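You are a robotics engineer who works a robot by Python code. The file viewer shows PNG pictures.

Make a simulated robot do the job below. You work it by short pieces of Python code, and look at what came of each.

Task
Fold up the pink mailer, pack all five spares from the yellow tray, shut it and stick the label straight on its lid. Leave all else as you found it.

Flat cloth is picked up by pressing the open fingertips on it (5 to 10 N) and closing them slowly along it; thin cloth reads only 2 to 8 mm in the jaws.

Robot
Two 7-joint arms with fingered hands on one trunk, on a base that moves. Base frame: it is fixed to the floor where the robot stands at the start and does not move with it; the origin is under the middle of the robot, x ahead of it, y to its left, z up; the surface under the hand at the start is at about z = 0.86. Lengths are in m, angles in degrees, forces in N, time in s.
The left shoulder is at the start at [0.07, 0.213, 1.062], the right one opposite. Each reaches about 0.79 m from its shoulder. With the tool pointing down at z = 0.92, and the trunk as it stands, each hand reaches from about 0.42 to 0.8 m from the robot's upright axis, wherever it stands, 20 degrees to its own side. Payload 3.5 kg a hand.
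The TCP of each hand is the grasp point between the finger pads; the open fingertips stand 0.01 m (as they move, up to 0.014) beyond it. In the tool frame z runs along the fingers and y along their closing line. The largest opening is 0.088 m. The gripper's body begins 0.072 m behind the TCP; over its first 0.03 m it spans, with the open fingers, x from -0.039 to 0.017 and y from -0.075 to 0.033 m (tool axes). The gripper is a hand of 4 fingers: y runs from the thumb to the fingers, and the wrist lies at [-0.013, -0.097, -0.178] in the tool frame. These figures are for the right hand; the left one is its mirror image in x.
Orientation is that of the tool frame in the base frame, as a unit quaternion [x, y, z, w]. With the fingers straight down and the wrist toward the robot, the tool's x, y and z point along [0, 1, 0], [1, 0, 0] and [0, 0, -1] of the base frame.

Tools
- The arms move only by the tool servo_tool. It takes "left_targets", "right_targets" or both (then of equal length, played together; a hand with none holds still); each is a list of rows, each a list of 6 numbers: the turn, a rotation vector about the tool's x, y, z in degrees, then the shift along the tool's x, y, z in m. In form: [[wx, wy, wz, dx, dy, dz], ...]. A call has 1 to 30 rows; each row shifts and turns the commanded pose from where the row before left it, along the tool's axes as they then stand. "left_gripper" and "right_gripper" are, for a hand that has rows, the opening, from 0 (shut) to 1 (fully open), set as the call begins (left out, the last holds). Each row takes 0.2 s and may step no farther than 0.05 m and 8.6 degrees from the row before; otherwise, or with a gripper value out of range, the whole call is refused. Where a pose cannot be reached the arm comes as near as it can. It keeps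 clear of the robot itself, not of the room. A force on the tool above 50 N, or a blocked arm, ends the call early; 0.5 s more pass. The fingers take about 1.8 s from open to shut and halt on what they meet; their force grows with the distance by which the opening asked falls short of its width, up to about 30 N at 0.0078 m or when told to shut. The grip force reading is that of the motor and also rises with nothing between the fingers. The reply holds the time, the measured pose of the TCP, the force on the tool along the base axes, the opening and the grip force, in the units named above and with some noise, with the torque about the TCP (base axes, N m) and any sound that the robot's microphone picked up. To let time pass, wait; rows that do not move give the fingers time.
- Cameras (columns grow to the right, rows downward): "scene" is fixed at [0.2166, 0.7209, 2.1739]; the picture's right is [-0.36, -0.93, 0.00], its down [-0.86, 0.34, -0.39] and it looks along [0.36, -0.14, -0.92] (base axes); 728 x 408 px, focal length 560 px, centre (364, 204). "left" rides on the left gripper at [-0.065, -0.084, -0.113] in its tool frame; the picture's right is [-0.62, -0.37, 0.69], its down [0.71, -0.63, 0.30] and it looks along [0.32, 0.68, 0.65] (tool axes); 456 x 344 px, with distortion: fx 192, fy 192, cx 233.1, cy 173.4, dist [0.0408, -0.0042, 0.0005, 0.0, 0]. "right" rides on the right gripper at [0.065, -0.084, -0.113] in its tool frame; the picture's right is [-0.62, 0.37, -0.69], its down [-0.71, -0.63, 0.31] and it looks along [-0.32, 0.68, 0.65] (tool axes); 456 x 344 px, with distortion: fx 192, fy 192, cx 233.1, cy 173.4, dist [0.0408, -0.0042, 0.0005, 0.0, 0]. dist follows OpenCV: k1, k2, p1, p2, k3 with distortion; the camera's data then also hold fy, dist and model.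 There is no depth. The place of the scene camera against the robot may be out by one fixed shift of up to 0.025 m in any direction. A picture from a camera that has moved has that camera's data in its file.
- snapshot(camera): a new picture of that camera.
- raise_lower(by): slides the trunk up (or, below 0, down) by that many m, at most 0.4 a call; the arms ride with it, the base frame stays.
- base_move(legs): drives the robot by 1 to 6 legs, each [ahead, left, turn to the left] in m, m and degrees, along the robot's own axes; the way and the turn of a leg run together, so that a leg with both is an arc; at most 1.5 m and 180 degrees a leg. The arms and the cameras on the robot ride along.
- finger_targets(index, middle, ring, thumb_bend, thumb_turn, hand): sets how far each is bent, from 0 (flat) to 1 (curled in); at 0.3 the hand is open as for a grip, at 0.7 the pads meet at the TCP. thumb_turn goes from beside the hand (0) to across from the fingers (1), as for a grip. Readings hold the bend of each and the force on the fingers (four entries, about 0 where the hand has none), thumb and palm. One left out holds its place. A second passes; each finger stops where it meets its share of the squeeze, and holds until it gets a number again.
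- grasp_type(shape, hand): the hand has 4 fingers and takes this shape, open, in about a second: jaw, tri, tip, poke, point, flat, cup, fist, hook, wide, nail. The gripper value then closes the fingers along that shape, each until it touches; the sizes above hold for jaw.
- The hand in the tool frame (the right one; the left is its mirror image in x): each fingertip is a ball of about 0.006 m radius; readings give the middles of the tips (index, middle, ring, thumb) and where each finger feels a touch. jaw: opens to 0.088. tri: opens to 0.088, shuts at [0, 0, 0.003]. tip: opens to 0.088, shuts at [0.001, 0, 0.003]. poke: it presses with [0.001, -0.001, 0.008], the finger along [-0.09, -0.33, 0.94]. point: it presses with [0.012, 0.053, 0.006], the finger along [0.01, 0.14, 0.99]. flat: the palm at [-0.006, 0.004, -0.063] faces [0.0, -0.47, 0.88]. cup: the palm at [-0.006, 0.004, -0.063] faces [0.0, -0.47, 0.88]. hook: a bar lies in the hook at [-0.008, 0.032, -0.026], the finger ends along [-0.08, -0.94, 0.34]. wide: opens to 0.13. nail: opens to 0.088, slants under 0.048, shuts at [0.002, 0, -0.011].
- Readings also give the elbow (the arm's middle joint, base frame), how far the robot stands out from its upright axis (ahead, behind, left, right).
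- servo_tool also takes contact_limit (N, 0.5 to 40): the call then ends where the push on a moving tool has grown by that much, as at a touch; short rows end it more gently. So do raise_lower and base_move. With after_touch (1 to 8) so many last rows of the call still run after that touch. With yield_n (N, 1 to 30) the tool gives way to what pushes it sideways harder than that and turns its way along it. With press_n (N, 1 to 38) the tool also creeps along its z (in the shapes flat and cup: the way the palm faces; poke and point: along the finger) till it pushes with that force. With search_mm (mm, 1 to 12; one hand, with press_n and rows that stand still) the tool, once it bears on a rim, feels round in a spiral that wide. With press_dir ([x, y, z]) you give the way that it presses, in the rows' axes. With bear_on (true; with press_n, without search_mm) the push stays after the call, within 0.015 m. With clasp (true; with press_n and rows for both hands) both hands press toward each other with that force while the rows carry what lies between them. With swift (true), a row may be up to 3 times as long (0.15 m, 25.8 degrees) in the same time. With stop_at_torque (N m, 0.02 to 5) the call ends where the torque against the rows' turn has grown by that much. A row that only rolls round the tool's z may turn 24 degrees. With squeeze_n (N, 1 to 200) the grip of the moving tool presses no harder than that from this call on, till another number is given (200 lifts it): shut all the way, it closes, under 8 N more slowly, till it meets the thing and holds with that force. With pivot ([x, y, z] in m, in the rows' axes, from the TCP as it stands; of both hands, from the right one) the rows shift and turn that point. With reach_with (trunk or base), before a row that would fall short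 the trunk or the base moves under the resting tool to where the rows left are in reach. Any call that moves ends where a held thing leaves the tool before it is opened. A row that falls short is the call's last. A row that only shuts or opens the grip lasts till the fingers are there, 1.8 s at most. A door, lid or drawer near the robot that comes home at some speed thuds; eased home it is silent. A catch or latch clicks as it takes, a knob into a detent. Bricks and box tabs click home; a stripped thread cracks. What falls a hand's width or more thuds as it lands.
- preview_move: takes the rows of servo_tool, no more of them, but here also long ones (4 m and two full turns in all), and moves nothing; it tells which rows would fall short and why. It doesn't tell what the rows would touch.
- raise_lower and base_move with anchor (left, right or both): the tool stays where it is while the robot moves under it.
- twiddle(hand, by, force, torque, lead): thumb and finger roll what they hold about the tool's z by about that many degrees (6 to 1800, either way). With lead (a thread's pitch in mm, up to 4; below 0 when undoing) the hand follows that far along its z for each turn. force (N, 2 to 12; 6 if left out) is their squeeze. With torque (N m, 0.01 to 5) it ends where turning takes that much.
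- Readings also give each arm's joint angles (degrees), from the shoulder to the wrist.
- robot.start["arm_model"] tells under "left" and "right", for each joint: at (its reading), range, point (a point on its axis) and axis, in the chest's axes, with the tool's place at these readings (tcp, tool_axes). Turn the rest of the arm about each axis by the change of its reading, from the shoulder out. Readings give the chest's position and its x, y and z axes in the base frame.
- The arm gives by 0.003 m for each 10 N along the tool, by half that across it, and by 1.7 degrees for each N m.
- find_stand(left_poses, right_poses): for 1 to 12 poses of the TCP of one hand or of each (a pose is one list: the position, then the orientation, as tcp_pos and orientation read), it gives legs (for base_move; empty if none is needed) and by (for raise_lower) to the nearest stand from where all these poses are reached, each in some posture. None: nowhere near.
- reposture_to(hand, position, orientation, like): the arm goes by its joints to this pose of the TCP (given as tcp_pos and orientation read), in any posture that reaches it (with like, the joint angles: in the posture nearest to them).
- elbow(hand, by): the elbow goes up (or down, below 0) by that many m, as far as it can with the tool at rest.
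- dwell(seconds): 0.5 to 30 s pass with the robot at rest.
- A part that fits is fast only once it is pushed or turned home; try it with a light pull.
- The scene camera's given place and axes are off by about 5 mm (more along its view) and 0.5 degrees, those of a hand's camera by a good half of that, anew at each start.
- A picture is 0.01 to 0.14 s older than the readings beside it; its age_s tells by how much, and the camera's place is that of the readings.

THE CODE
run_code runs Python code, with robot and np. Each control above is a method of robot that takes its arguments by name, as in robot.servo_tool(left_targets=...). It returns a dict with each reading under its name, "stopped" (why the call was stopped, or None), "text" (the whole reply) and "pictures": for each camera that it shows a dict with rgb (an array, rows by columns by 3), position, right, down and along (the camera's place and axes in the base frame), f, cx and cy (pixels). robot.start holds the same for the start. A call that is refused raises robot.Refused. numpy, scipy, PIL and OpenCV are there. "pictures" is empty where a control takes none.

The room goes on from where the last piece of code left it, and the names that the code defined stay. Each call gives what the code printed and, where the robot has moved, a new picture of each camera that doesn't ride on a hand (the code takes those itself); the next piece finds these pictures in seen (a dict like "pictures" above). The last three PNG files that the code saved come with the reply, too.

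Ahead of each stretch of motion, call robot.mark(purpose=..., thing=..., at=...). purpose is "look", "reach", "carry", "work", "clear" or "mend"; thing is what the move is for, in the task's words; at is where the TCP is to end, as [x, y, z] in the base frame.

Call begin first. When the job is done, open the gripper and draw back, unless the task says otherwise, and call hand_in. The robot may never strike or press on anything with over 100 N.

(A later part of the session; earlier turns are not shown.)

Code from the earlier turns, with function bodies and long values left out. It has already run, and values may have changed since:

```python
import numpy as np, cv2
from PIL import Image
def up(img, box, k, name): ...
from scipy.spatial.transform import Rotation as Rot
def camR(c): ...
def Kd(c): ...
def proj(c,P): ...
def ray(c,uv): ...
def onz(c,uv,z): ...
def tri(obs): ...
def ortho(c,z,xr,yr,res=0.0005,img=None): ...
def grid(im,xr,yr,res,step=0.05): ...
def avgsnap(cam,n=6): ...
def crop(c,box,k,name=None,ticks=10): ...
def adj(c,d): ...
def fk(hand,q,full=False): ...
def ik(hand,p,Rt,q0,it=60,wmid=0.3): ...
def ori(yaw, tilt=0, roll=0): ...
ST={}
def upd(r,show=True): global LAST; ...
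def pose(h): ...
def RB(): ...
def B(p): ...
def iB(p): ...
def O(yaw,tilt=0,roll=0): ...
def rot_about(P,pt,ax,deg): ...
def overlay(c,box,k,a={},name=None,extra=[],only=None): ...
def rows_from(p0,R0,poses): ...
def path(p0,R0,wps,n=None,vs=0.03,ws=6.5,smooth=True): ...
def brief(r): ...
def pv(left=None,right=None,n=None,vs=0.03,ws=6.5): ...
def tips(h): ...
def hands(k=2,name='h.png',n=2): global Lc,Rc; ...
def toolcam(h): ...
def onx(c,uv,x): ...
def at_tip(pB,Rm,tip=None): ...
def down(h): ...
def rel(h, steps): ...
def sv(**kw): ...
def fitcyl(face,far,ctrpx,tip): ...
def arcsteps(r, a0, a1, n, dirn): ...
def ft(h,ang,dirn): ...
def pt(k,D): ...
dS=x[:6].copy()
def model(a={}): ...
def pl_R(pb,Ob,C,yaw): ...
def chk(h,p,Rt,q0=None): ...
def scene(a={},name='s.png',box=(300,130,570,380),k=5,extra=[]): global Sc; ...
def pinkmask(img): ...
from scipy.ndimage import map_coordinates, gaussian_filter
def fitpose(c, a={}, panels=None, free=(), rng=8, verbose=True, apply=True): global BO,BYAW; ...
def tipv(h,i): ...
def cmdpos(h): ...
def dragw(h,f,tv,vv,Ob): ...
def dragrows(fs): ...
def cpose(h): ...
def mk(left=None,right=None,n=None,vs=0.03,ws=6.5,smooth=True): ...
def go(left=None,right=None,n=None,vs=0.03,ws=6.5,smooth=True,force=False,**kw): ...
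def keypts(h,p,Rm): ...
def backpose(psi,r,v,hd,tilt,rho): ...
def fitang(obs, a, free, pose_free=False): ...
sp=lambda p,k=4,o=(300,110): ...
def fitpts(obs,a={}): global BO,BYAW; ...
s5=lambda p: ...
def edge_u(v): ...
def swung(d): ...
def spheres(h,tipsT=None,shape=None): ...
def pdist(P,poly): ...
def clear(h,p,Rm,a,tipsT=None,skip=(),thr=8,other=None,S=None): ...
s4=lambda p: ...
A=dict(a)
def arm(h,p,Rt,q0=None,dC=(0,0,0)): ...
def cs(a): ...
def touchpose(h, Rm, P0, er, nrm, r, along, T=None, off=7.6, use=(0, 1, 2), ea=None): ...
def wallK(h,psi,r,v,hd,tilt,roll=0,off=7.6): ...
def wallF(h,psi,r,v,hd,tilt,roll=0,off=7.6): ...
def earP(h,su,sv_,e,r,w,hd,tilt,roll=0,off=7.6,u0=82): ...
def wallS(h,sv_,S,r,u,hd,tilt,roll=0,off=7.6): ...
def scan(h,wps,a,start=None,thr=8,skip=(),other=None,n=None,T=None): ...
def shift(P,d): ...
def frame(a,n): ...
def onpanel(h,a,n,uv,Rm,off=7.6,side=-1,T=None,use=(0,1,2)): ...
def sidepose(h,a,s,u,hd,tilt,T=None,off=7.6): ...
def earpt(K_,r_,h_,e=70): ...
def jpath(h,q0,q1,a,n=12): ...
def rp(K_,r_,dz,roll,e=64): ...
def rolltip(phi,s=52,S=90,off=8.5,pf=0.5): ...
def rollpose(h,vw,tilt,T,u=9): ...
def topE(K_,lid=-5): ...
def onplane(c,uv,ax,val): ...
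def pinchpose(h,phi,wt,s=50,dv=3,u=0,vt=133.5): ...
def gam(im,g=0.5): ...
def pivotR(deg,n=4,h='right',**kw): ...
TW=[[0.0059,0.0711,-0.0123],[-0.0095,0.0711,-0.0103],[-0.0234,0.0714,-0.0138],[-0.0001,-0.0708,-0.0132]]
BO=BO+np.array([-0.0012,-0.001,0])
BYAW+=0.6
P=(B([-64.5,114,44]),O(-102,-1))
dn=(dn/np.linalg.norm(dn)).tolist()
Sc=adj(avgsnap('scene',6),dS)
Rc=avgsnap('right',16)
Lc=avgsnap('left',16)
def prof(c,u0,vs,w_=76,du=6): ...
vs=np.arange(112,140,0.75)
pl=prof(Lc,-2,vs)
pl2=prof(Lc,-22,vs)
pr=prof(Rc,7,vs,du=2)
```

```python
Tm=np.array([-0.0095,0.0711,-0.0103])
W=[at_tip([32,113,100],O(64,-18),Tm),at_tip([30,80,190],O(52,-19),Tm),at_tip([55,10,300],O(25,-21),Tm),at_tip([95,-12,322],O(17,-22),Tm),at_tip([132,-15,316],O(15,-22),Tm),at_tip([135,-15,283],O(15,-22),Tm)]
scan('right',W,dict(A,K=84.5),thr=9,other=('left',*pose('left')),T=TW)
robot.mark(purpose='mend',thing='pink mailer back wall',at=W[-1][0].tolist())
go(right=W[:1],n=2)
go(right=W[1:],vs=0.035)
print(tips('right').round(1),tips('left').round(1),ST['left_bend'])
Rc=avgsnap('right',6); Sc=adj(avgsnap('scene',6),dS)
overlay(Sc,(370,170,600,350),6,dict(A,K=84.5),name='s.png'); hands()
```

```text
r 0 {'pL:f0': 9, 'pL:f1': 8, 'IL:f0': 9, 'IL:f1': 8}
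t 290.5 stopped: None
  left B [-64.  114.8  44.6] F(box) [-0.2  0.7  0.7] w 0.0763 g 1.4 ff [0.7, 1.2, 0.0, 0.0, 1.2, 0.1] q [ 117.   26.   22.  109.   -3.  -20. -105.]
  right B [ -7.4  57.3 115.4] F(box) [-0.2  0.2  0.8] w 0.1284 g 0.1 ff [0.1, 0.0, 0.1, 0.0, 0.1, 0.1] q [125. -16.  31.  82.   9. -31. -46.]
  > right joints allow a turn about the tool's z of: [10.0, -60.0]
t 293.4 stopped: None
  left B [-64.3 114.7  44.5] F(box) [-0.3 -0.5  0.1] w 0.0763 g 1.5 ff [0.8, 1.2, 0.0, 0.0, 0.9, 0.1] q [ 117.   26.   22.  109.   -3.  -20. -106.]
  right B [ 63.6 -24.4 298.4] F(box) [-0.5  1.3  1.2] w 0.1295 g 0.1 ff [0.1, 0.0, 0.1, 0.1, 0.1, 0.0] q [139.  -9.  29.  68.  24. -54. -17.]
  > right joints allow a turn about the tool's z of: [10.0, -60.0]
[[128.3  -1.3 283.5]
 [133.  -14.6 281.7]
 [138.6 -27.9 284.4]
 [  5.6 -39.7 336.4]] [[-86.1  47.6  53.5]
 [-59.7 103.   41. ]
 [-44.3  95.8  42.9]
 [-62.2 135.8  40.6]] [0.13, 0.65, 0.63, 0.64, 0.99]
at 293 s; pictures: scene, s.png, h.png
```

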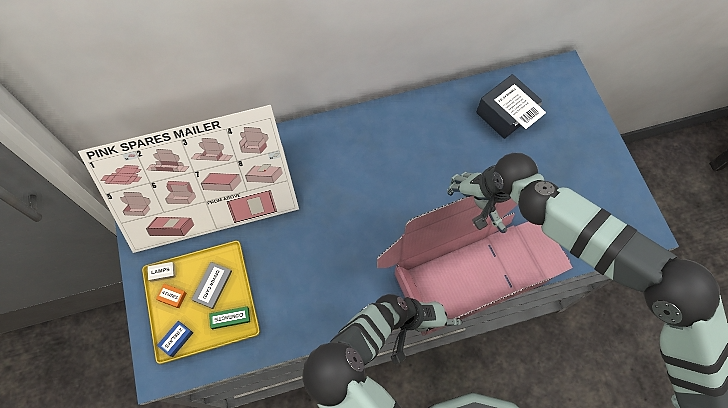

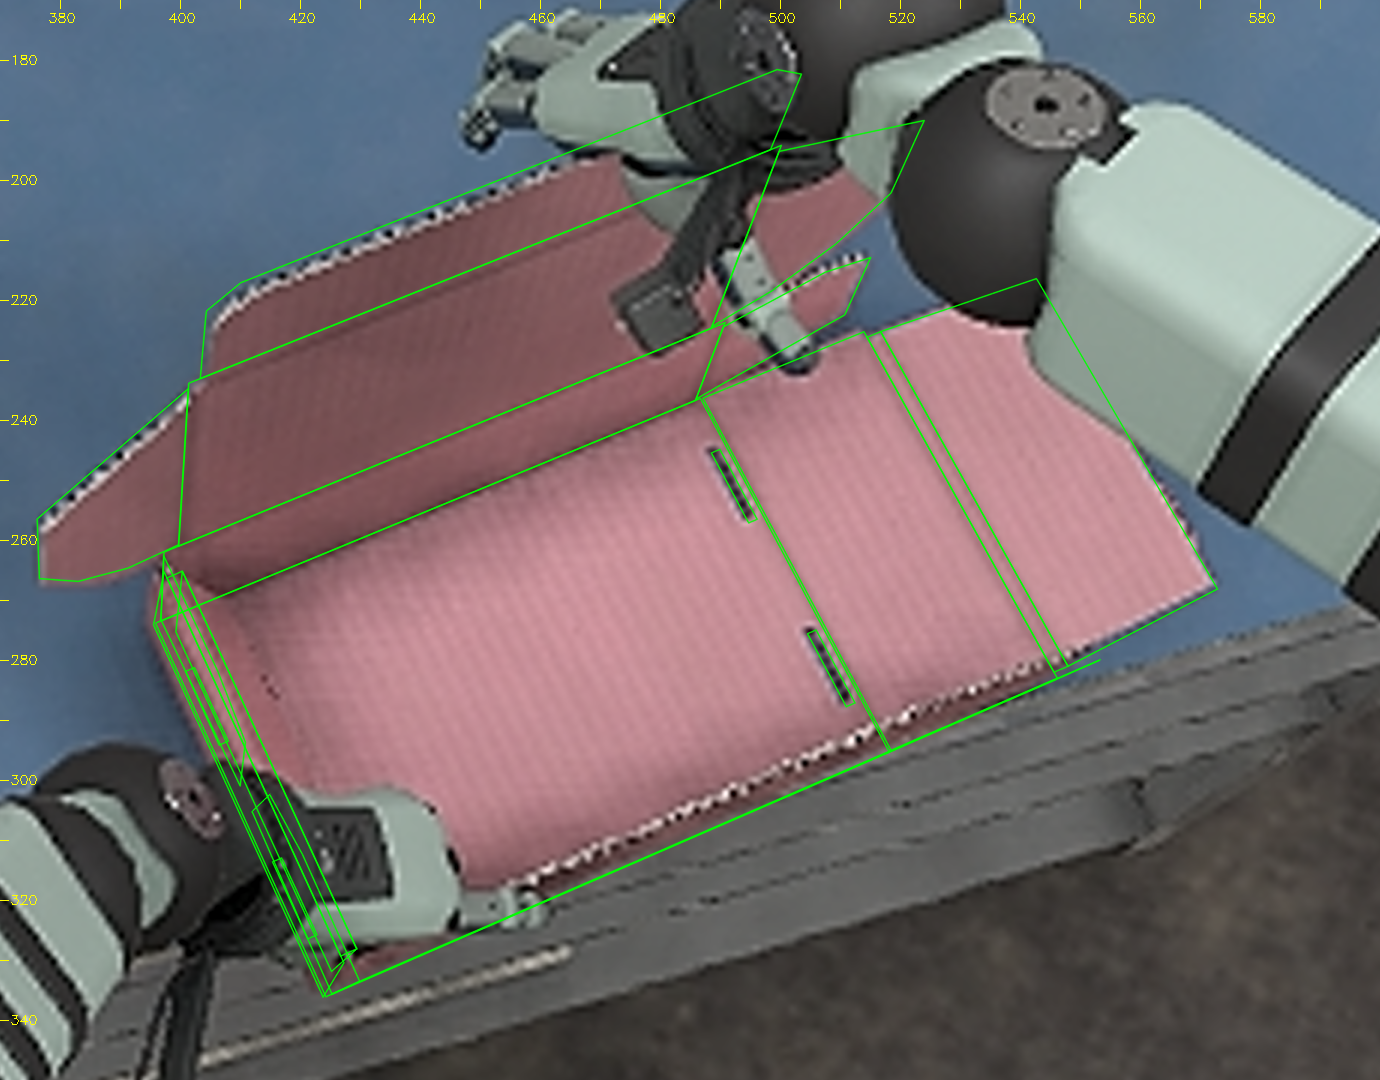

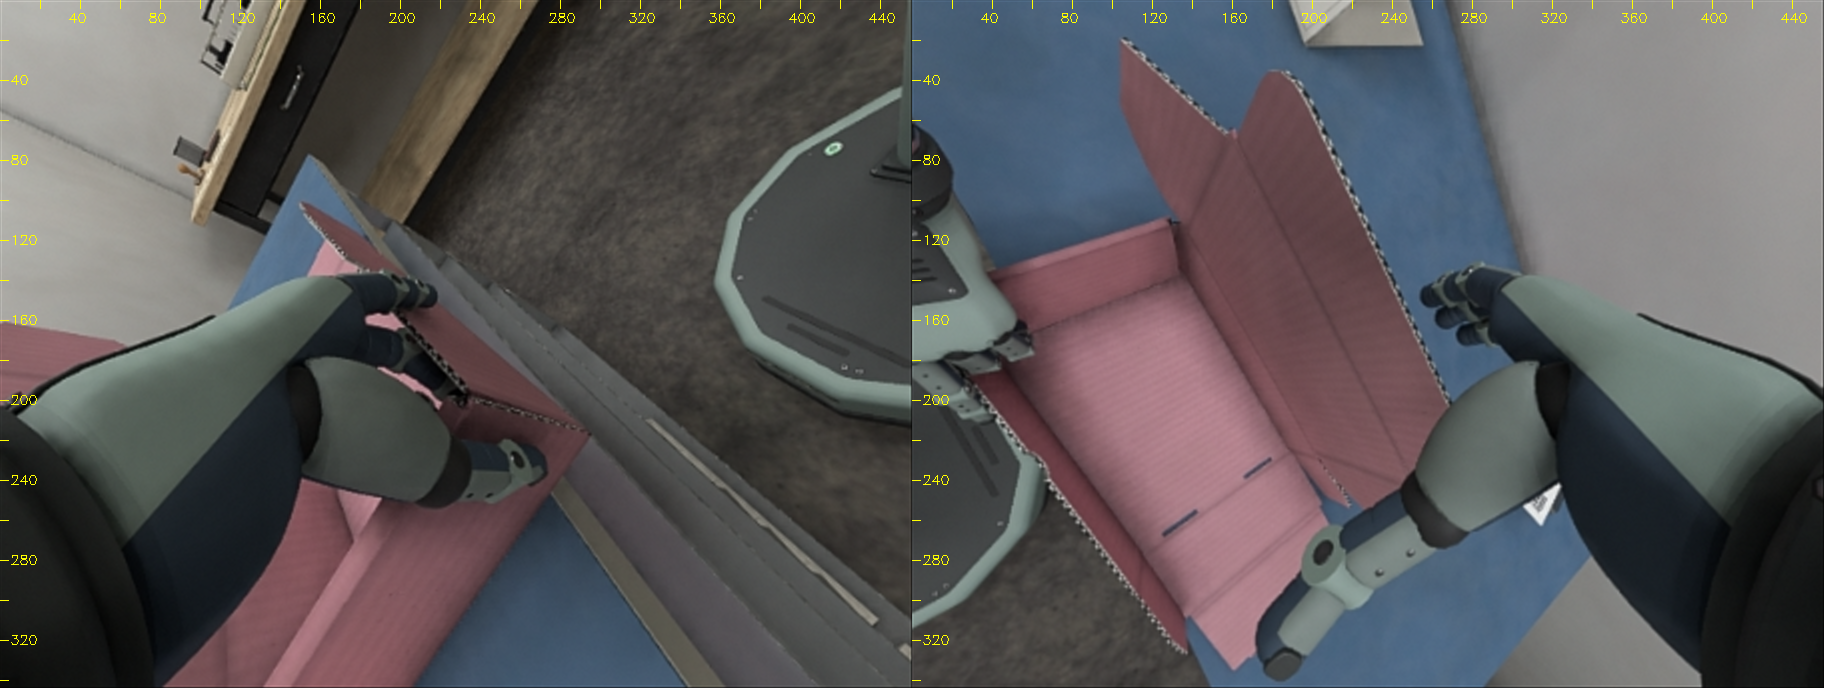

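```python
def tiltabout(h,i,deg,d=(0,0,0)):
    pc,Rm=cpose(h); T=tipv(h,i); c=iB(pc+Rm@T)+np.array(d,float)
    return at_tip(c,Rm@Rot.from_euler('x',-deg,degrees=True).as_matrix(),T)
P=at_tip([83,-15,282],O(15,-22),Tm); PL=tiltabout('left',3,6,(0.5,0,-3))
robot.mark(purpose='work',thing='pink mailer back wall',at=P[0].tolist())
go(right=[P],left=[PL],n=6)
print(tips('right').round(1),tips('left').round(1))
Sc=adj(avgsnap('scene',4),dS); Rc=avgsnap('right',4); Lc=avgsnap('left',4)
overlay(Sc,(370,170,600,350),6,dict(A,K=90,lid=2,F=88),name='s.png')
Image.fromarray(np.hstack([gam(crop(Rc,(110,50,210,150),8),0.7),gam(crop(Lc,(190,140,290,240),8),0.6)])).save('o.png')
```

```text
t 295.0 stopped: None
  left B [-63.2 114.3  43.5] F(box) [-0.3  0.5  1.9] w 0.0763 g 1.2 ff [0.7, 1.2, 0.0, 0.0, 1.3, 0.0] q [ 114.   30.   22.  107.   -7.  -23. -108.]
  right B [ 12.6 -23.4 298.1] F(box) [ 0.5 -0.9  0.3] w 0.1296 g 0.1 ff [0.2, 0.0, 0.0, 0.0, 0.0, 0.1] q [147.  -4.  34.  86.  25. -46. -13.]
  > left joints allow a turn about the tool's z of: [100.0, -80.0]
  > right joints allow a turn about the tool's z of: [20.0, -70.0]
[[ 77.6  -1.1 283.6]
 [ 82.2 -14.3 281.8]
 [ 87.6 -27.8 284.4]
 [-45.7 -38.2 335.8]] [[-85.2  48.6  59.5]
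 [-58.7 102.3  41.1]
 [-43.3  95.1  43.4]
 [-60.9 134.9  37.5]]
at 295 s; pictures: scene, s.png, o.png
```

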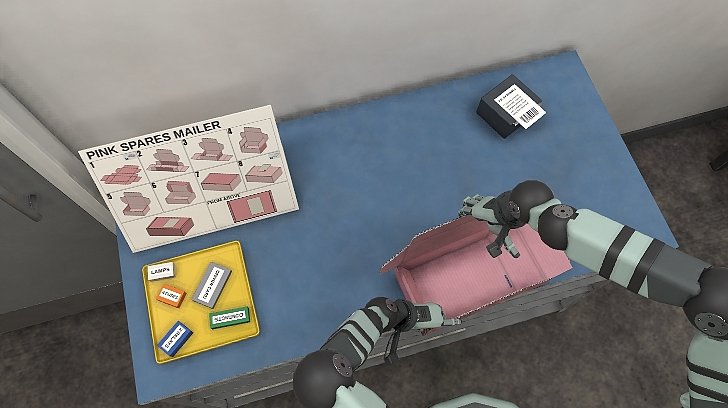

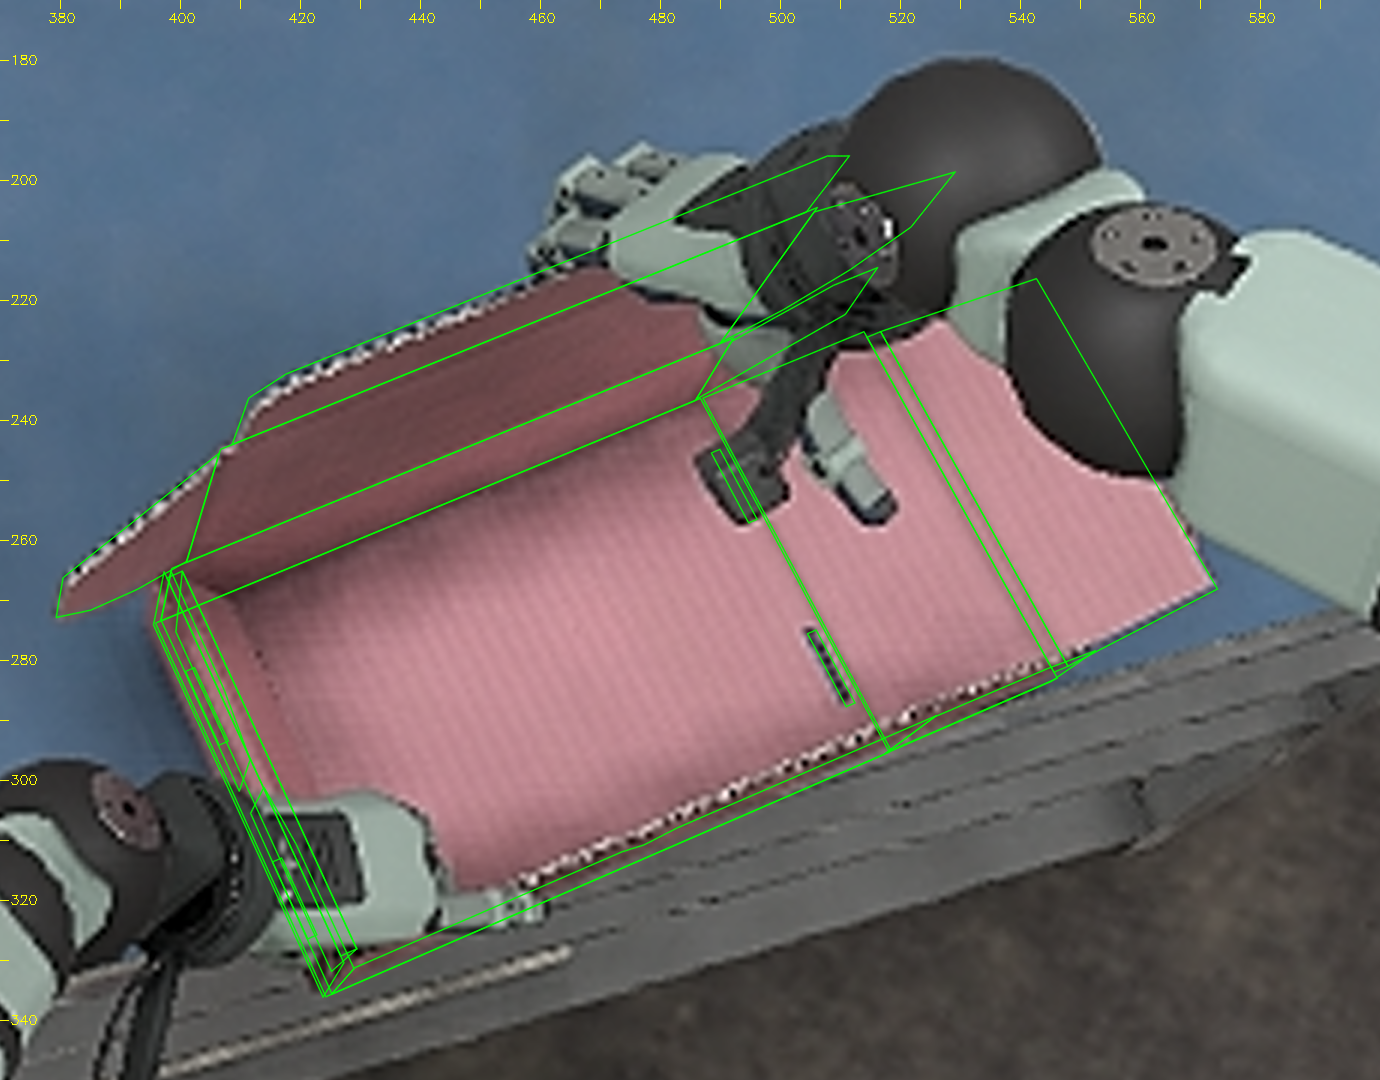

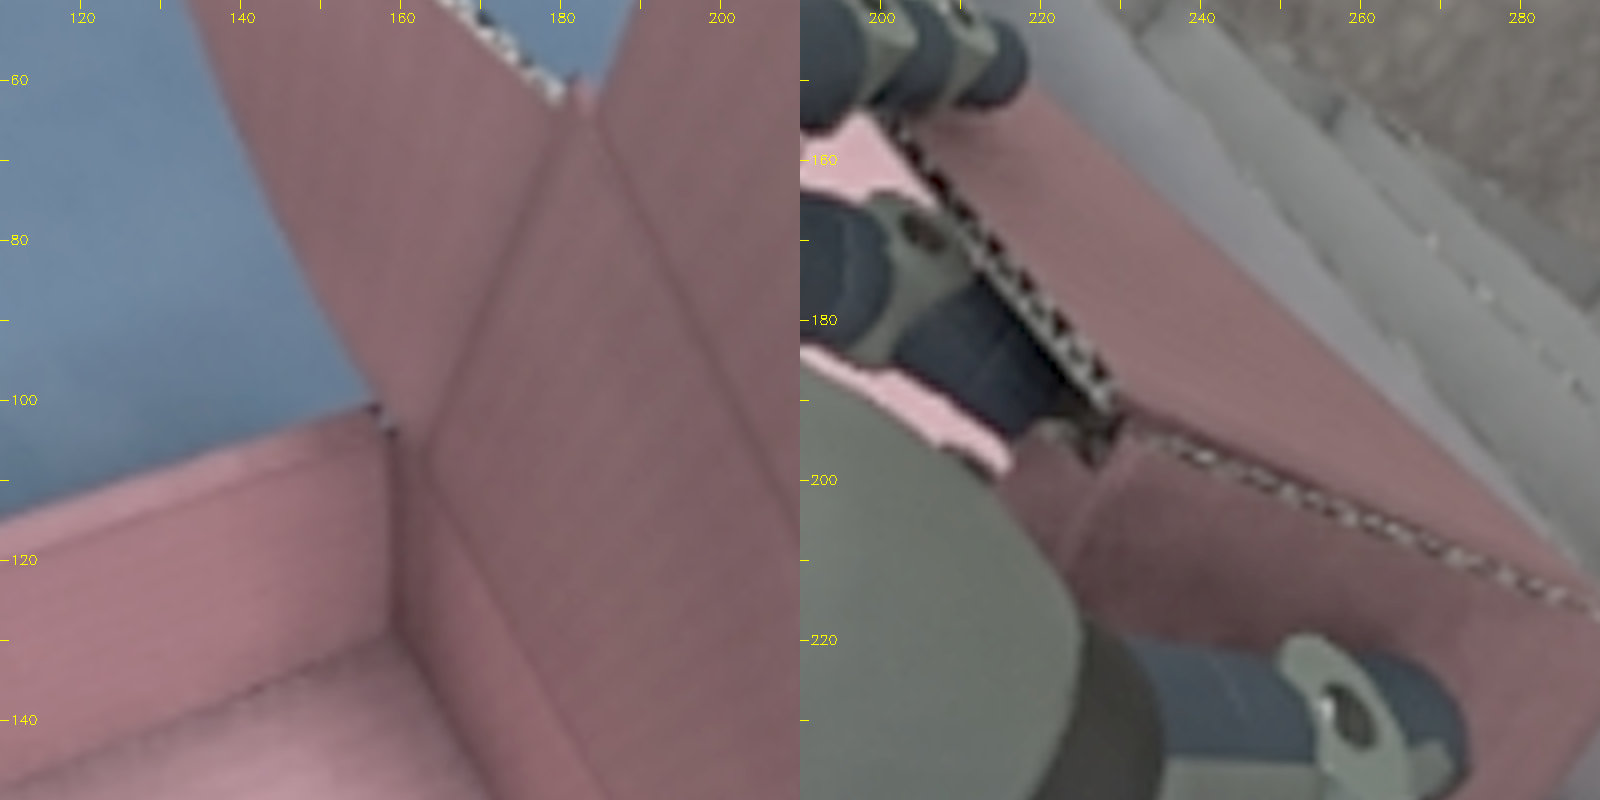

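```python
robot.mark(purpose='work',thing='pink mailer left inner wall',at=pose('left')[0].tolist())
r=upd(robot.finger_targets(middle=0.79,thumb_bend=0.68,hand='left'),False); brief(r)
print(tips('left').round(1),ST['left_bend'],ST['left_touch'])
Rc=avgsnap('right',4); Lc=avgsnap('left',4)
Image.fromarray(np.hstack([gam(crop(Rc,(70,70,180,180),7),0.7),gam(crop(Lc,(190,140,300,250),7),0.6)])).save('o.png')
```

```text
t 296.3 stopped: None
  left B [-62.4 114.3  43.2] F(box) [-0.6 -0.5 -0.4] w 0.0692 g 3.9 ff [0.0, 4.1, 0.0, 0.1, 3.4, 0.0] q [ 114.   30.   22.  107.   -7.  -23. -108.]
  right B [ 12.9 -23.1 298.6] F(box) [0.7 0.3 0.5] w 0.1296 g 0.2 ff [0.3, 0.0, 0.0, 0.1, 0.0, 0.0] q [147.  -4.  34.  85.  25. -46. -13.]
[[-83.2  48.3  59.2]
 [-52.1 108.6  46.3]
 [-41.4  96.3  43.1]
 [-58.7 126.4  39.8]] [0.13, 0.72, 0.63, 0.66, 1.0] [None, [0.0105, -0.0011, -0.002], None, [0.002, -0.0087, 0.0032]]
at 296 s; pictures: scene, o.png
```

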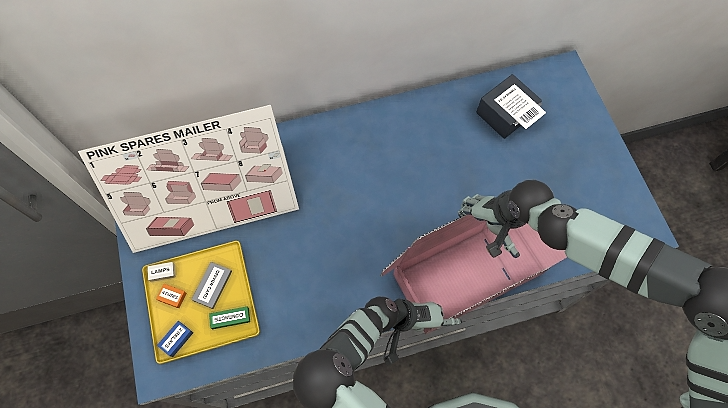

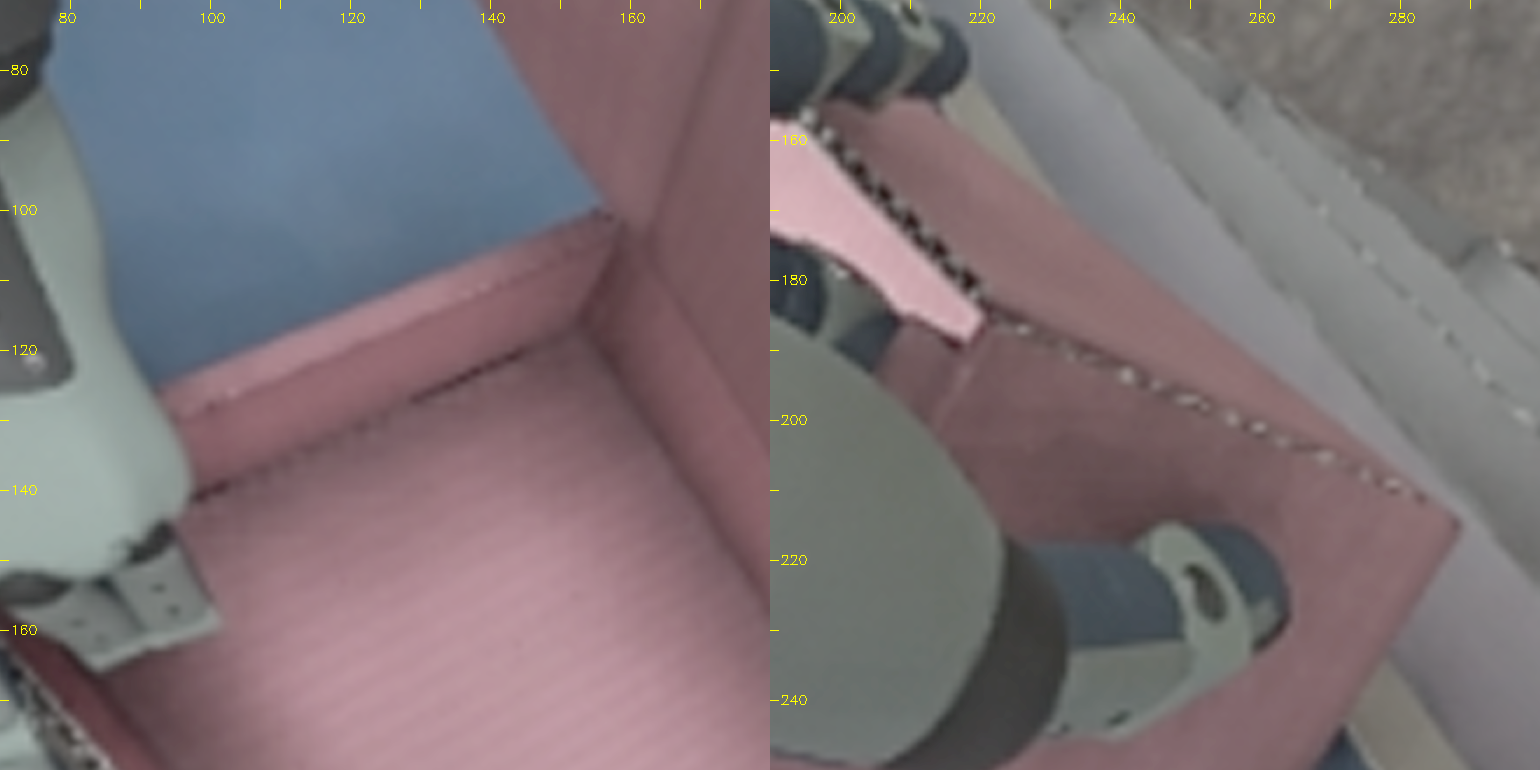

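```python
PL=tiltabout('left',3,-9,(0,0,-2))
go(left=[PL],n=4,smooth=False)
print(tips('left').round(1),ST['left_bend'],ST['left_touch'])
Rc=avgsnap('right',8); Lc=avgsnap('left',8); Sc=adj(avgsnap('scene',6),dS)
Image.fromarray(np.hstack([gam(crop(Rc,(70,70,180,180),7),0.7),gam(crop(Lc,(190,140,300,250),7),0.6)])).save('o.png')
Image.fromarray(crop(Sc,(370,170,600,350),6)).save('s.png'); hands()
```

```text
t 297.5 stopped: None
  left B [-64.6 114.5  39.1] F(box) [0.1 0.5 0.2] w 0.0664 g 9.9 ff [0.0, 9.5, 0.1, 0.0, 9.9, 0.0] q [ 116.   25.   24.  109.   -0.  -18. -105.]
  right B [ 12.4 -22.3 297.1] F(box) [ 0.   0.1 -0.5] w 0.1296 g 0.0 ff [0.3, 0.0, 0.0, 0.0, 0.0, 0.1] q [147.  -4.  34.  85.  25. -46. -13.]
  > left joints allow a turn about the tool's z of: [100.0, -80.0]
[[-85.6  46.9  44.6]
 [-54.9 108.1  41. ]
 [-45.2  96.   37.1]
 [-62.1 124.2  37.7]] [0.13, 0.72, 0.62, 0.65, 1.0] [None, [0.0091, 0.0007, 0.0006], None, [0.0021, -0.0072, 0.002]]
at 298 s; pictures: scene, o.png, s.png, h.png
```

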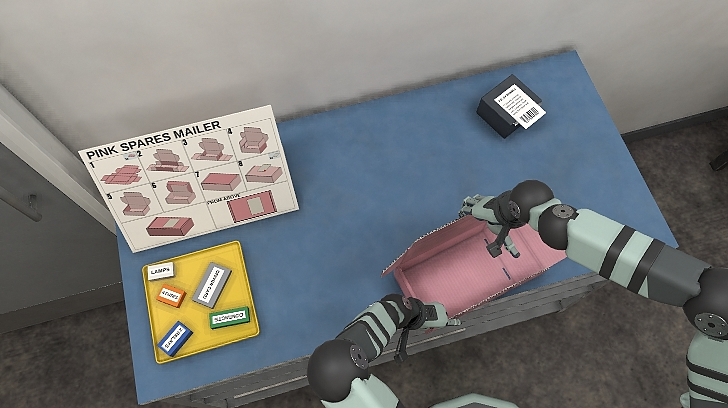

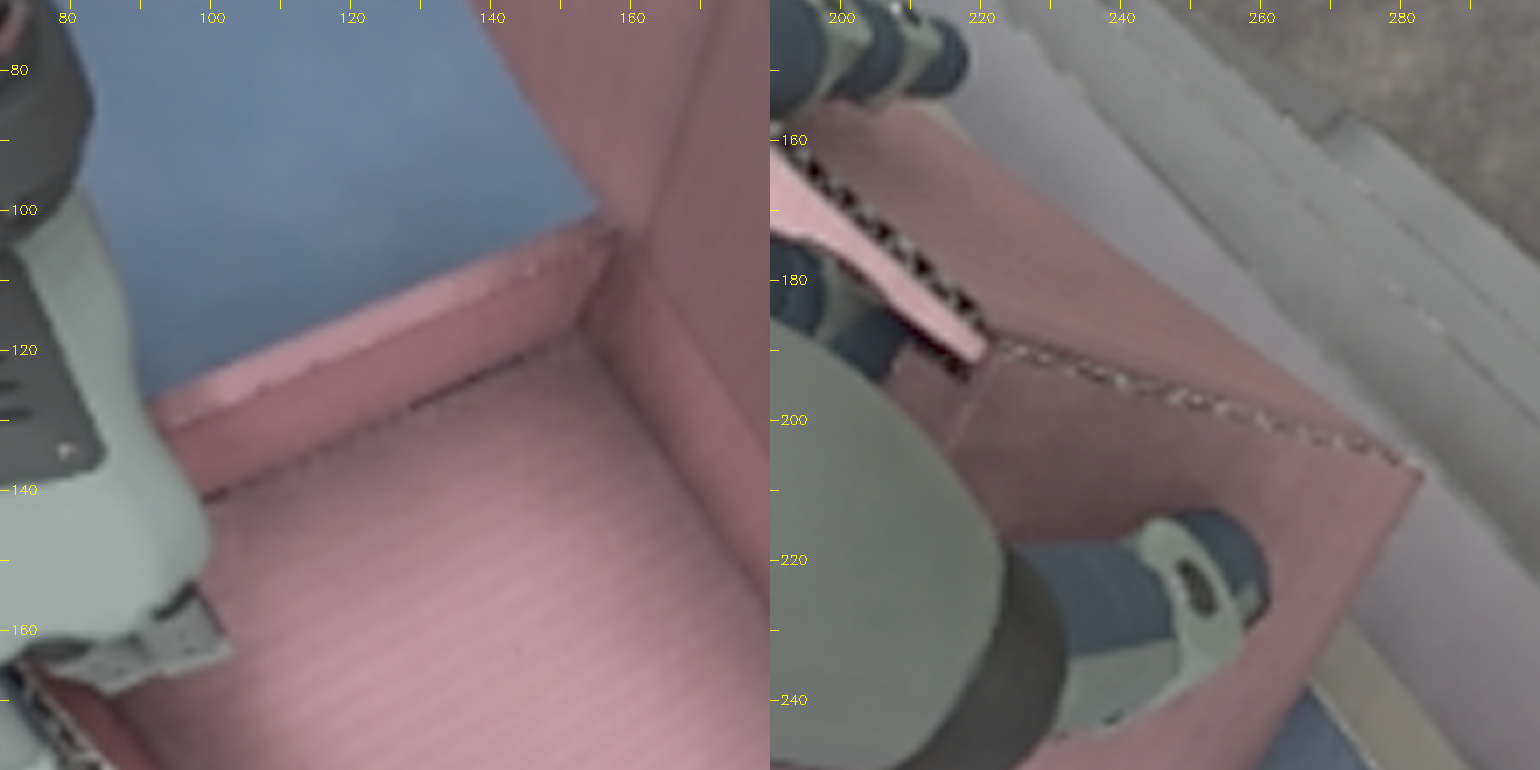

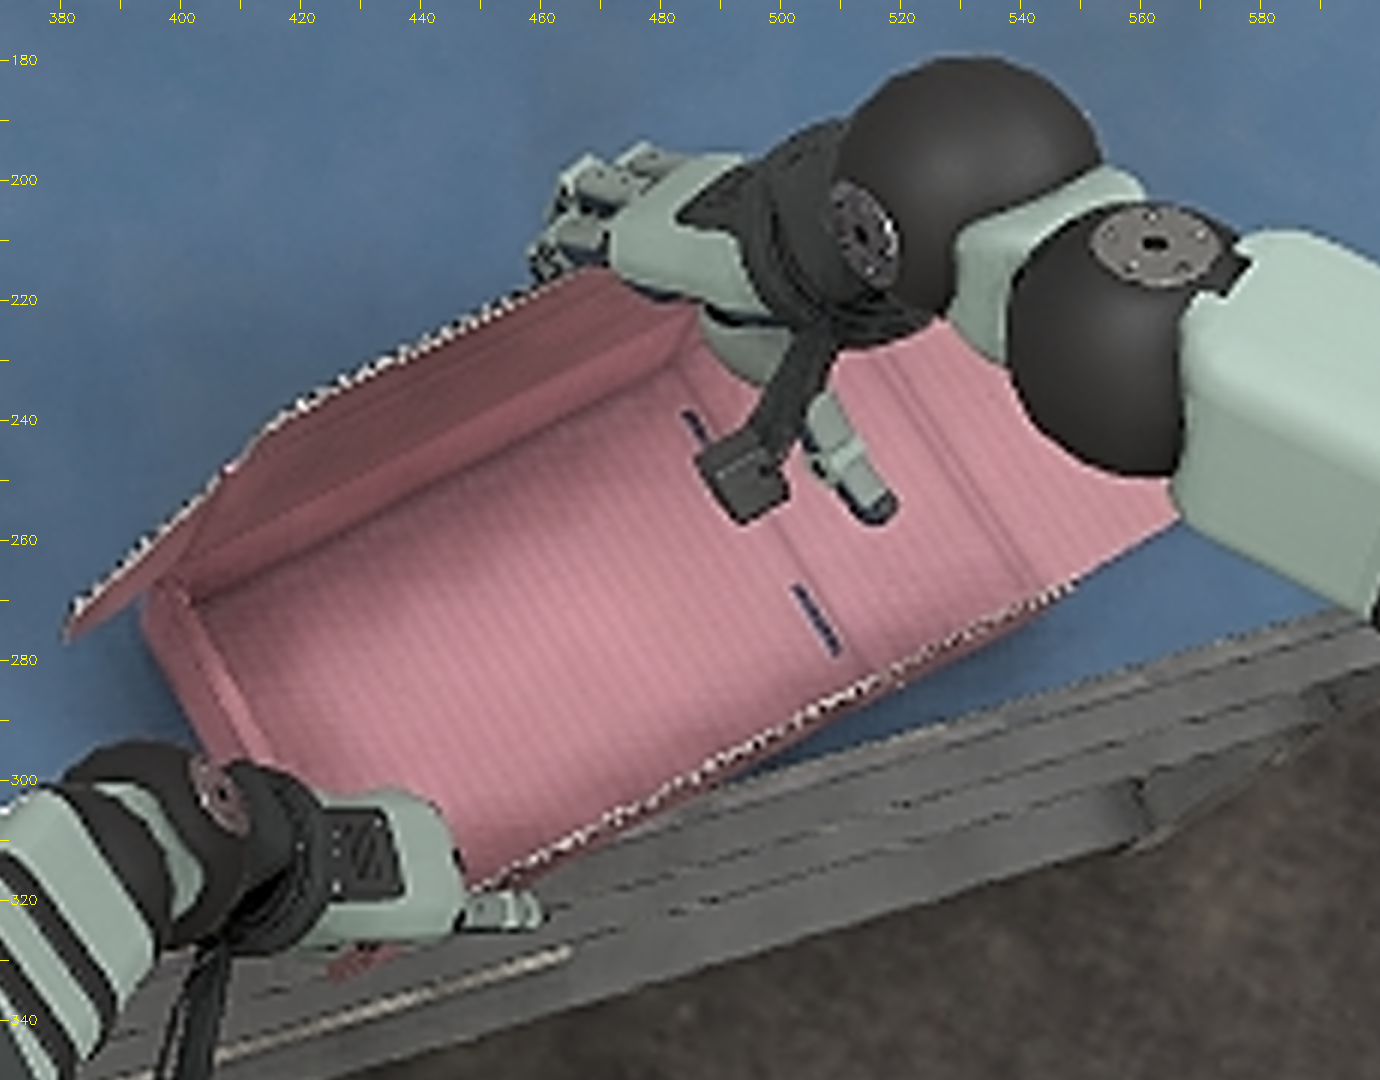

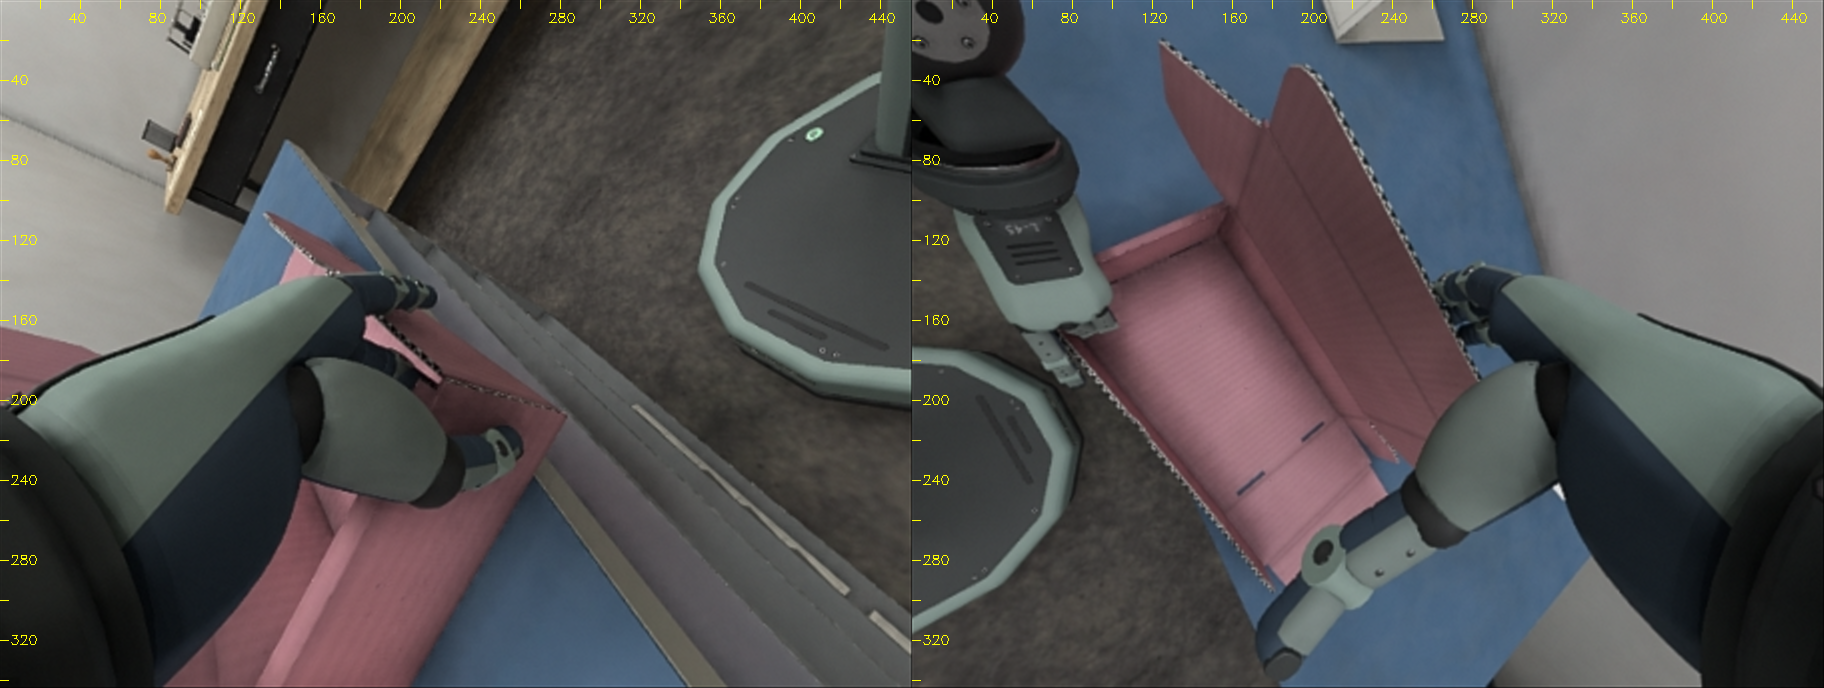

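```python
fitpts([(Sc,(58.4,-120,0),(484.3,238.5)),(Sc,(-25.5,-120,0),(503,268)),(Sc,(-58.4,-120,0),(509.3,279.3)),(Sc,(-81.2,127,0),(425.5,333.5)),(Sc,(81.2,127,0),(393.5,274.5)),
        (Rc,(58.4,-120,0),(205.5,211.5)),(Rc,(25.5,-120,0),(194.5,220.5)),(Rc,(-25.5,-120,0),(176,236.5)),(Rc,(-58.4,-120,0),(163,247.5))])
A.update(K=90.5,lid=4,F=90,SL=90,pL=75,IL=105)
overlay(Sc,(370,170,600,350),6,A,name='s.png')
vs=np.arange(110,138,0.75)
pl=prof(Lc,10,vs); pr=prof(Rc,20,vs,du=15)
print(iB(Lc['position']).round(1),iB(Rc['position']).round(1))
for v_,a_,c_ in zip(vs,pl,pr): print(v_,a_.round(0),c_.round(0))
p,Rm=pose('left'); print([iB(p+Rm@np.array(t)).round(1) for t in ST['left_touch'] if t],edge_u(120),edge_u(-250),tips('right').round(1))
```

```text
BO [0.4447 0.3771 0.863 ] 5.334029523454168 res [-0.2  0.  -0.9 -0.7  0.1 -0.4  0.2  0.5 -0.5 -0.4  0.1  0.3  0.1  0.5 -0.1  0.2 -0.4  0.4]
[-108.4  211.   157. ] [-47.7  35.4 433.7]
110.0 [129.  89.] [106.  73.]
110.75 [129.  88.] [109.  75.]
111.5 [128.  88.] [111.  76.]
112.25 [128.  88.] [112.  77.]
113.0 [129.  88.] [113.  77.]
113.75 [128.  87.] [114.  78.]
114.5 [126.  85.] [115.  78.]
115.25 [134.  93.] [115.  78.]
116.0 [157. 115.] [114.  78.]
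116.75 [174. 131.] [114.  79.]
117.5 [174. 130.] [114.  79.]
118.25 [175. 131.] [113.  78.]
119.0 [178. 133.] [111.  76.]
119.75 [179. 134.] [111.  77.]
120.5 [179. 135.] [120.  86.]
121.25 [178. 135.] [132.  98.]
122.0 [177. 134.] [140. 106.]
122.75 [175. 132.] [144. 109.]
123.5 [174. 131.] [144. 110.]
124.25 [172. 129.] [144. 111.]
125.0 [169. 127.] [142. 111.]
125.75 [168. 126.] [138. 111.]
126.5 [164. 122.] [130. 110.]
127.25 [154. 114.] [115. 104.]
128.0 [140. 101.] [93. 94.]
128.75 [130.  93.] [74. 86.]
129.5 [129.  93.] [63. 84.]
130.25 [132.  95.] [59. 87.]
131.0 [134.  96.] [57. 90.]
131.75 [135.  96.] [57. 92.]
132.5 [136.  97.] [56. 92.]
133.25 [139.  98.] [56. 93.]
134.0 [142. 101.] [57. 94.]
134.75 [144. 102.] [57. 95.]
135.5 [146. 103.] [58. 96.]
136.25 [148. 104.] [58. 97.]
137.0 [148. 103.] [59. 98.]
137.75 [147. 103.] [60. 99.]
[array([-59.2, 117.5,  38.5]), array([-63.6, 127.1,  37.6])] -53.5073543124179 -124.31640473511052 [[ 67.5  -3.7 282.1]
 [ 69.1 -17.5 280.8]
 [ 73.5 -31.3 283.4]
 [-60.2 -31.9 334.8]]
at 298 s; pictures: s.png
```

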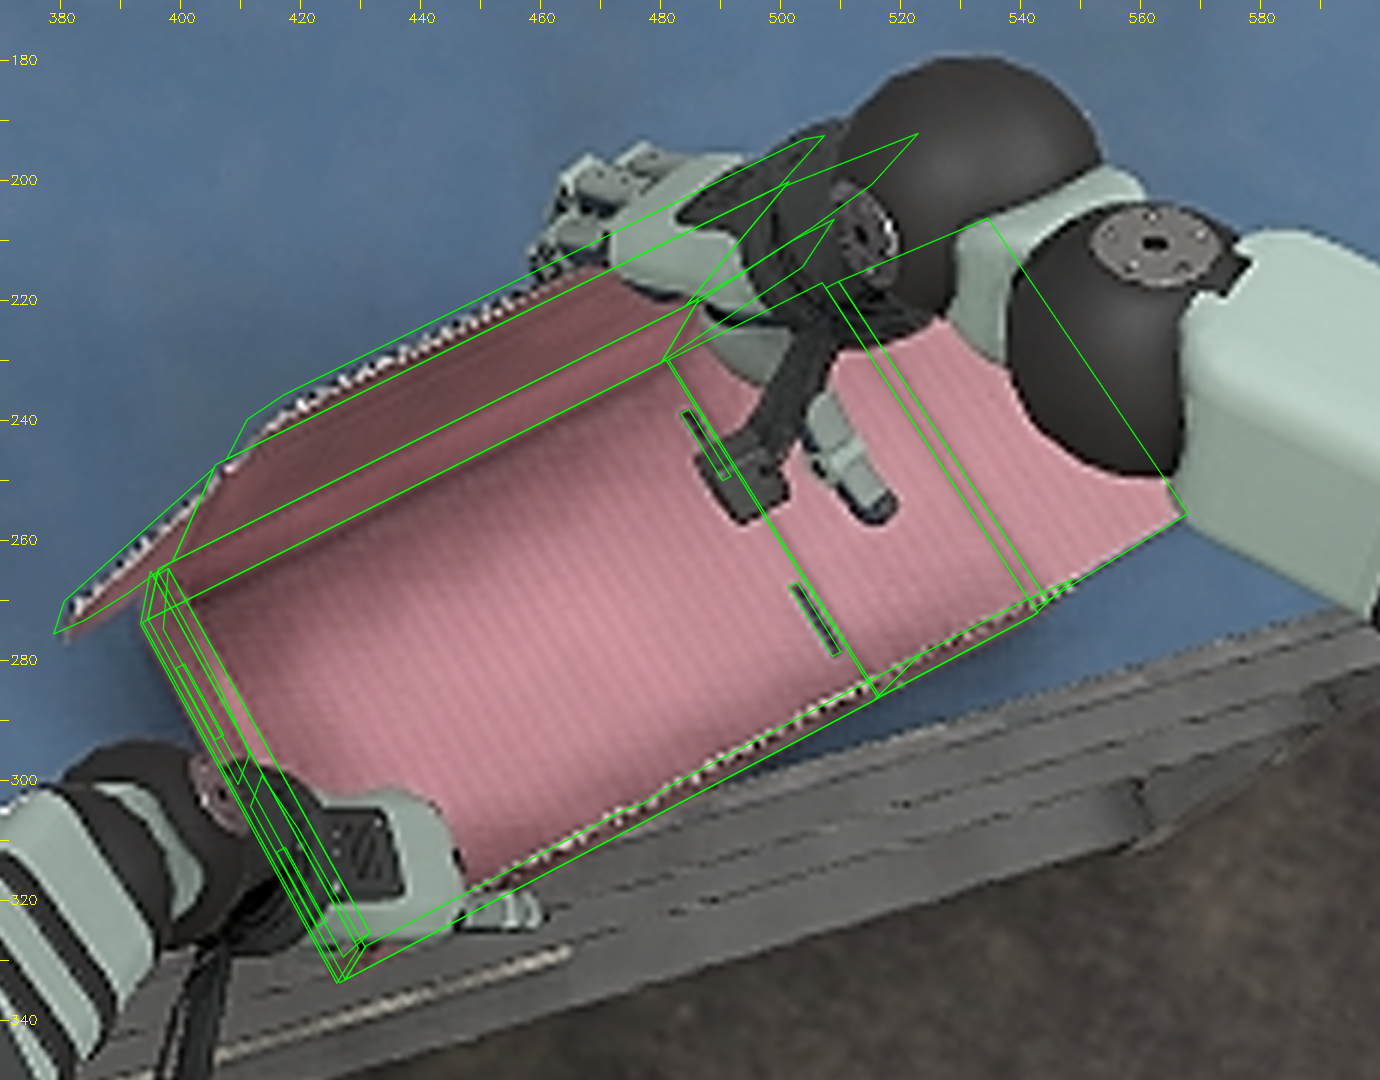

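```python
W=[at_tip([78,-17,316],O(12,-22),Tm),at_tip([36,5,320],O(22,-24),Tm),at_tip([24,75,195],O(55,-30),Tm),at_tip([34,117,112],O(70,-32),Tm),at_tip([34,119.3,95],O(70,-32),Tm)]
scan('right',W,dict(A,lid=3),thr=10,other=('left',*pose('left')),T=TW)
c=[clear('right',*P,dict(A,lid=3),tipsT=TW,thr=6,other=('left',*pose('left'))) for P in W[2:]]
ok=all(v>=10 for d in c for k,v in d.items() if k.startswith('hand')); print(ok,c)
if ok:
    robot.mark(purpose='reach',thing='pink mailer left side wall top',at=W[-1][0].tolist())
    go(right=W); print(tips('right').round(1))
    Rc=avgsnap('right',8); Lc=avgsnap('left',8); Sc=adj(avgsnap('scene',6),dS)
    overlay(Sc,(370,170,600,350),6,A,name='s.png'); hands()
    vs=np.arange(110,138,1.0)
    pl=prof(Lc,10,vs); pr=prof(Rc,10,vs,du=3)
    print(iB(Lc['position']).round(1),iB(Rc['position']).round(1))
    print(vs,pl[:,0].round(0),pr[:,0].round(0),sep='\n')
```

```text
r 0 {'T:f0': 0, 'T:f1': 1, 'T:f2': 7}
   r 14 {'T:wrist': 7}
   r 15 {'T:wrist': 6, 'pL:f1': 10, 'IL:f1': 10, 'hand:palm/wrist': 29}
True [{}, {}, {'T:wrist': 6, 'hand:palm/wrist': 29}]
t 301.2 stopped: None
  left B [-67.4 121.1  39.1] F(box) [-0.4  0.4 -0.4] w 0.0662 g 9.5 ff [0.0, 9.4, 0.1, 0.0, 9.5, 0.0] q [ 116.   25.   24.  109.   -0.  -18. -105.]
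  right B [  2.5  60.3 124.5] F(box) [-0.5 -0.6 -0.5] w 0.1296 g 0.1 ff [0.0, 0.0, 0.1, 0.0, 0.0, 0.0] q [116. -20.  42.  63.  37. -45. -74.]
  > right joints allow a turn about the tool's z of: [30.0, -10.0]
[[ 20.2 124.   97.8]
 [ 33.7 118.8  96. ]
 [ 48.  115.9  98.2]
 [-16.   11.3 172.3]]
[-108.2  211.3  156.9] [-61.4  70.  265.4]
[110. 111. 112. 113. 114. 115. 116. 117. 118. 119. 120. 121. 122. 123. 124. 125. 126. 127. 128. 129. 130. 131. 132. 133. 134. 135. 136. 137.]
[130. 129. 128. 129. 129. 127. 137. 151. 154. 156. 158. 157. 157. 155. 154. 152. 152. 149. 136. 124. 123. 127. 128. 130. 133. 136. 140. 141.]
[109. 111. 112. 113. 112. 112. 112. 110. 104. 115. 130. 132. 135. 135. 131. 122. 100.  72.  63.  61.  62.  62.  63.  65.  67.  68.  68.  68.]
at 301 s; pictures: scene, s.png, h.png
```

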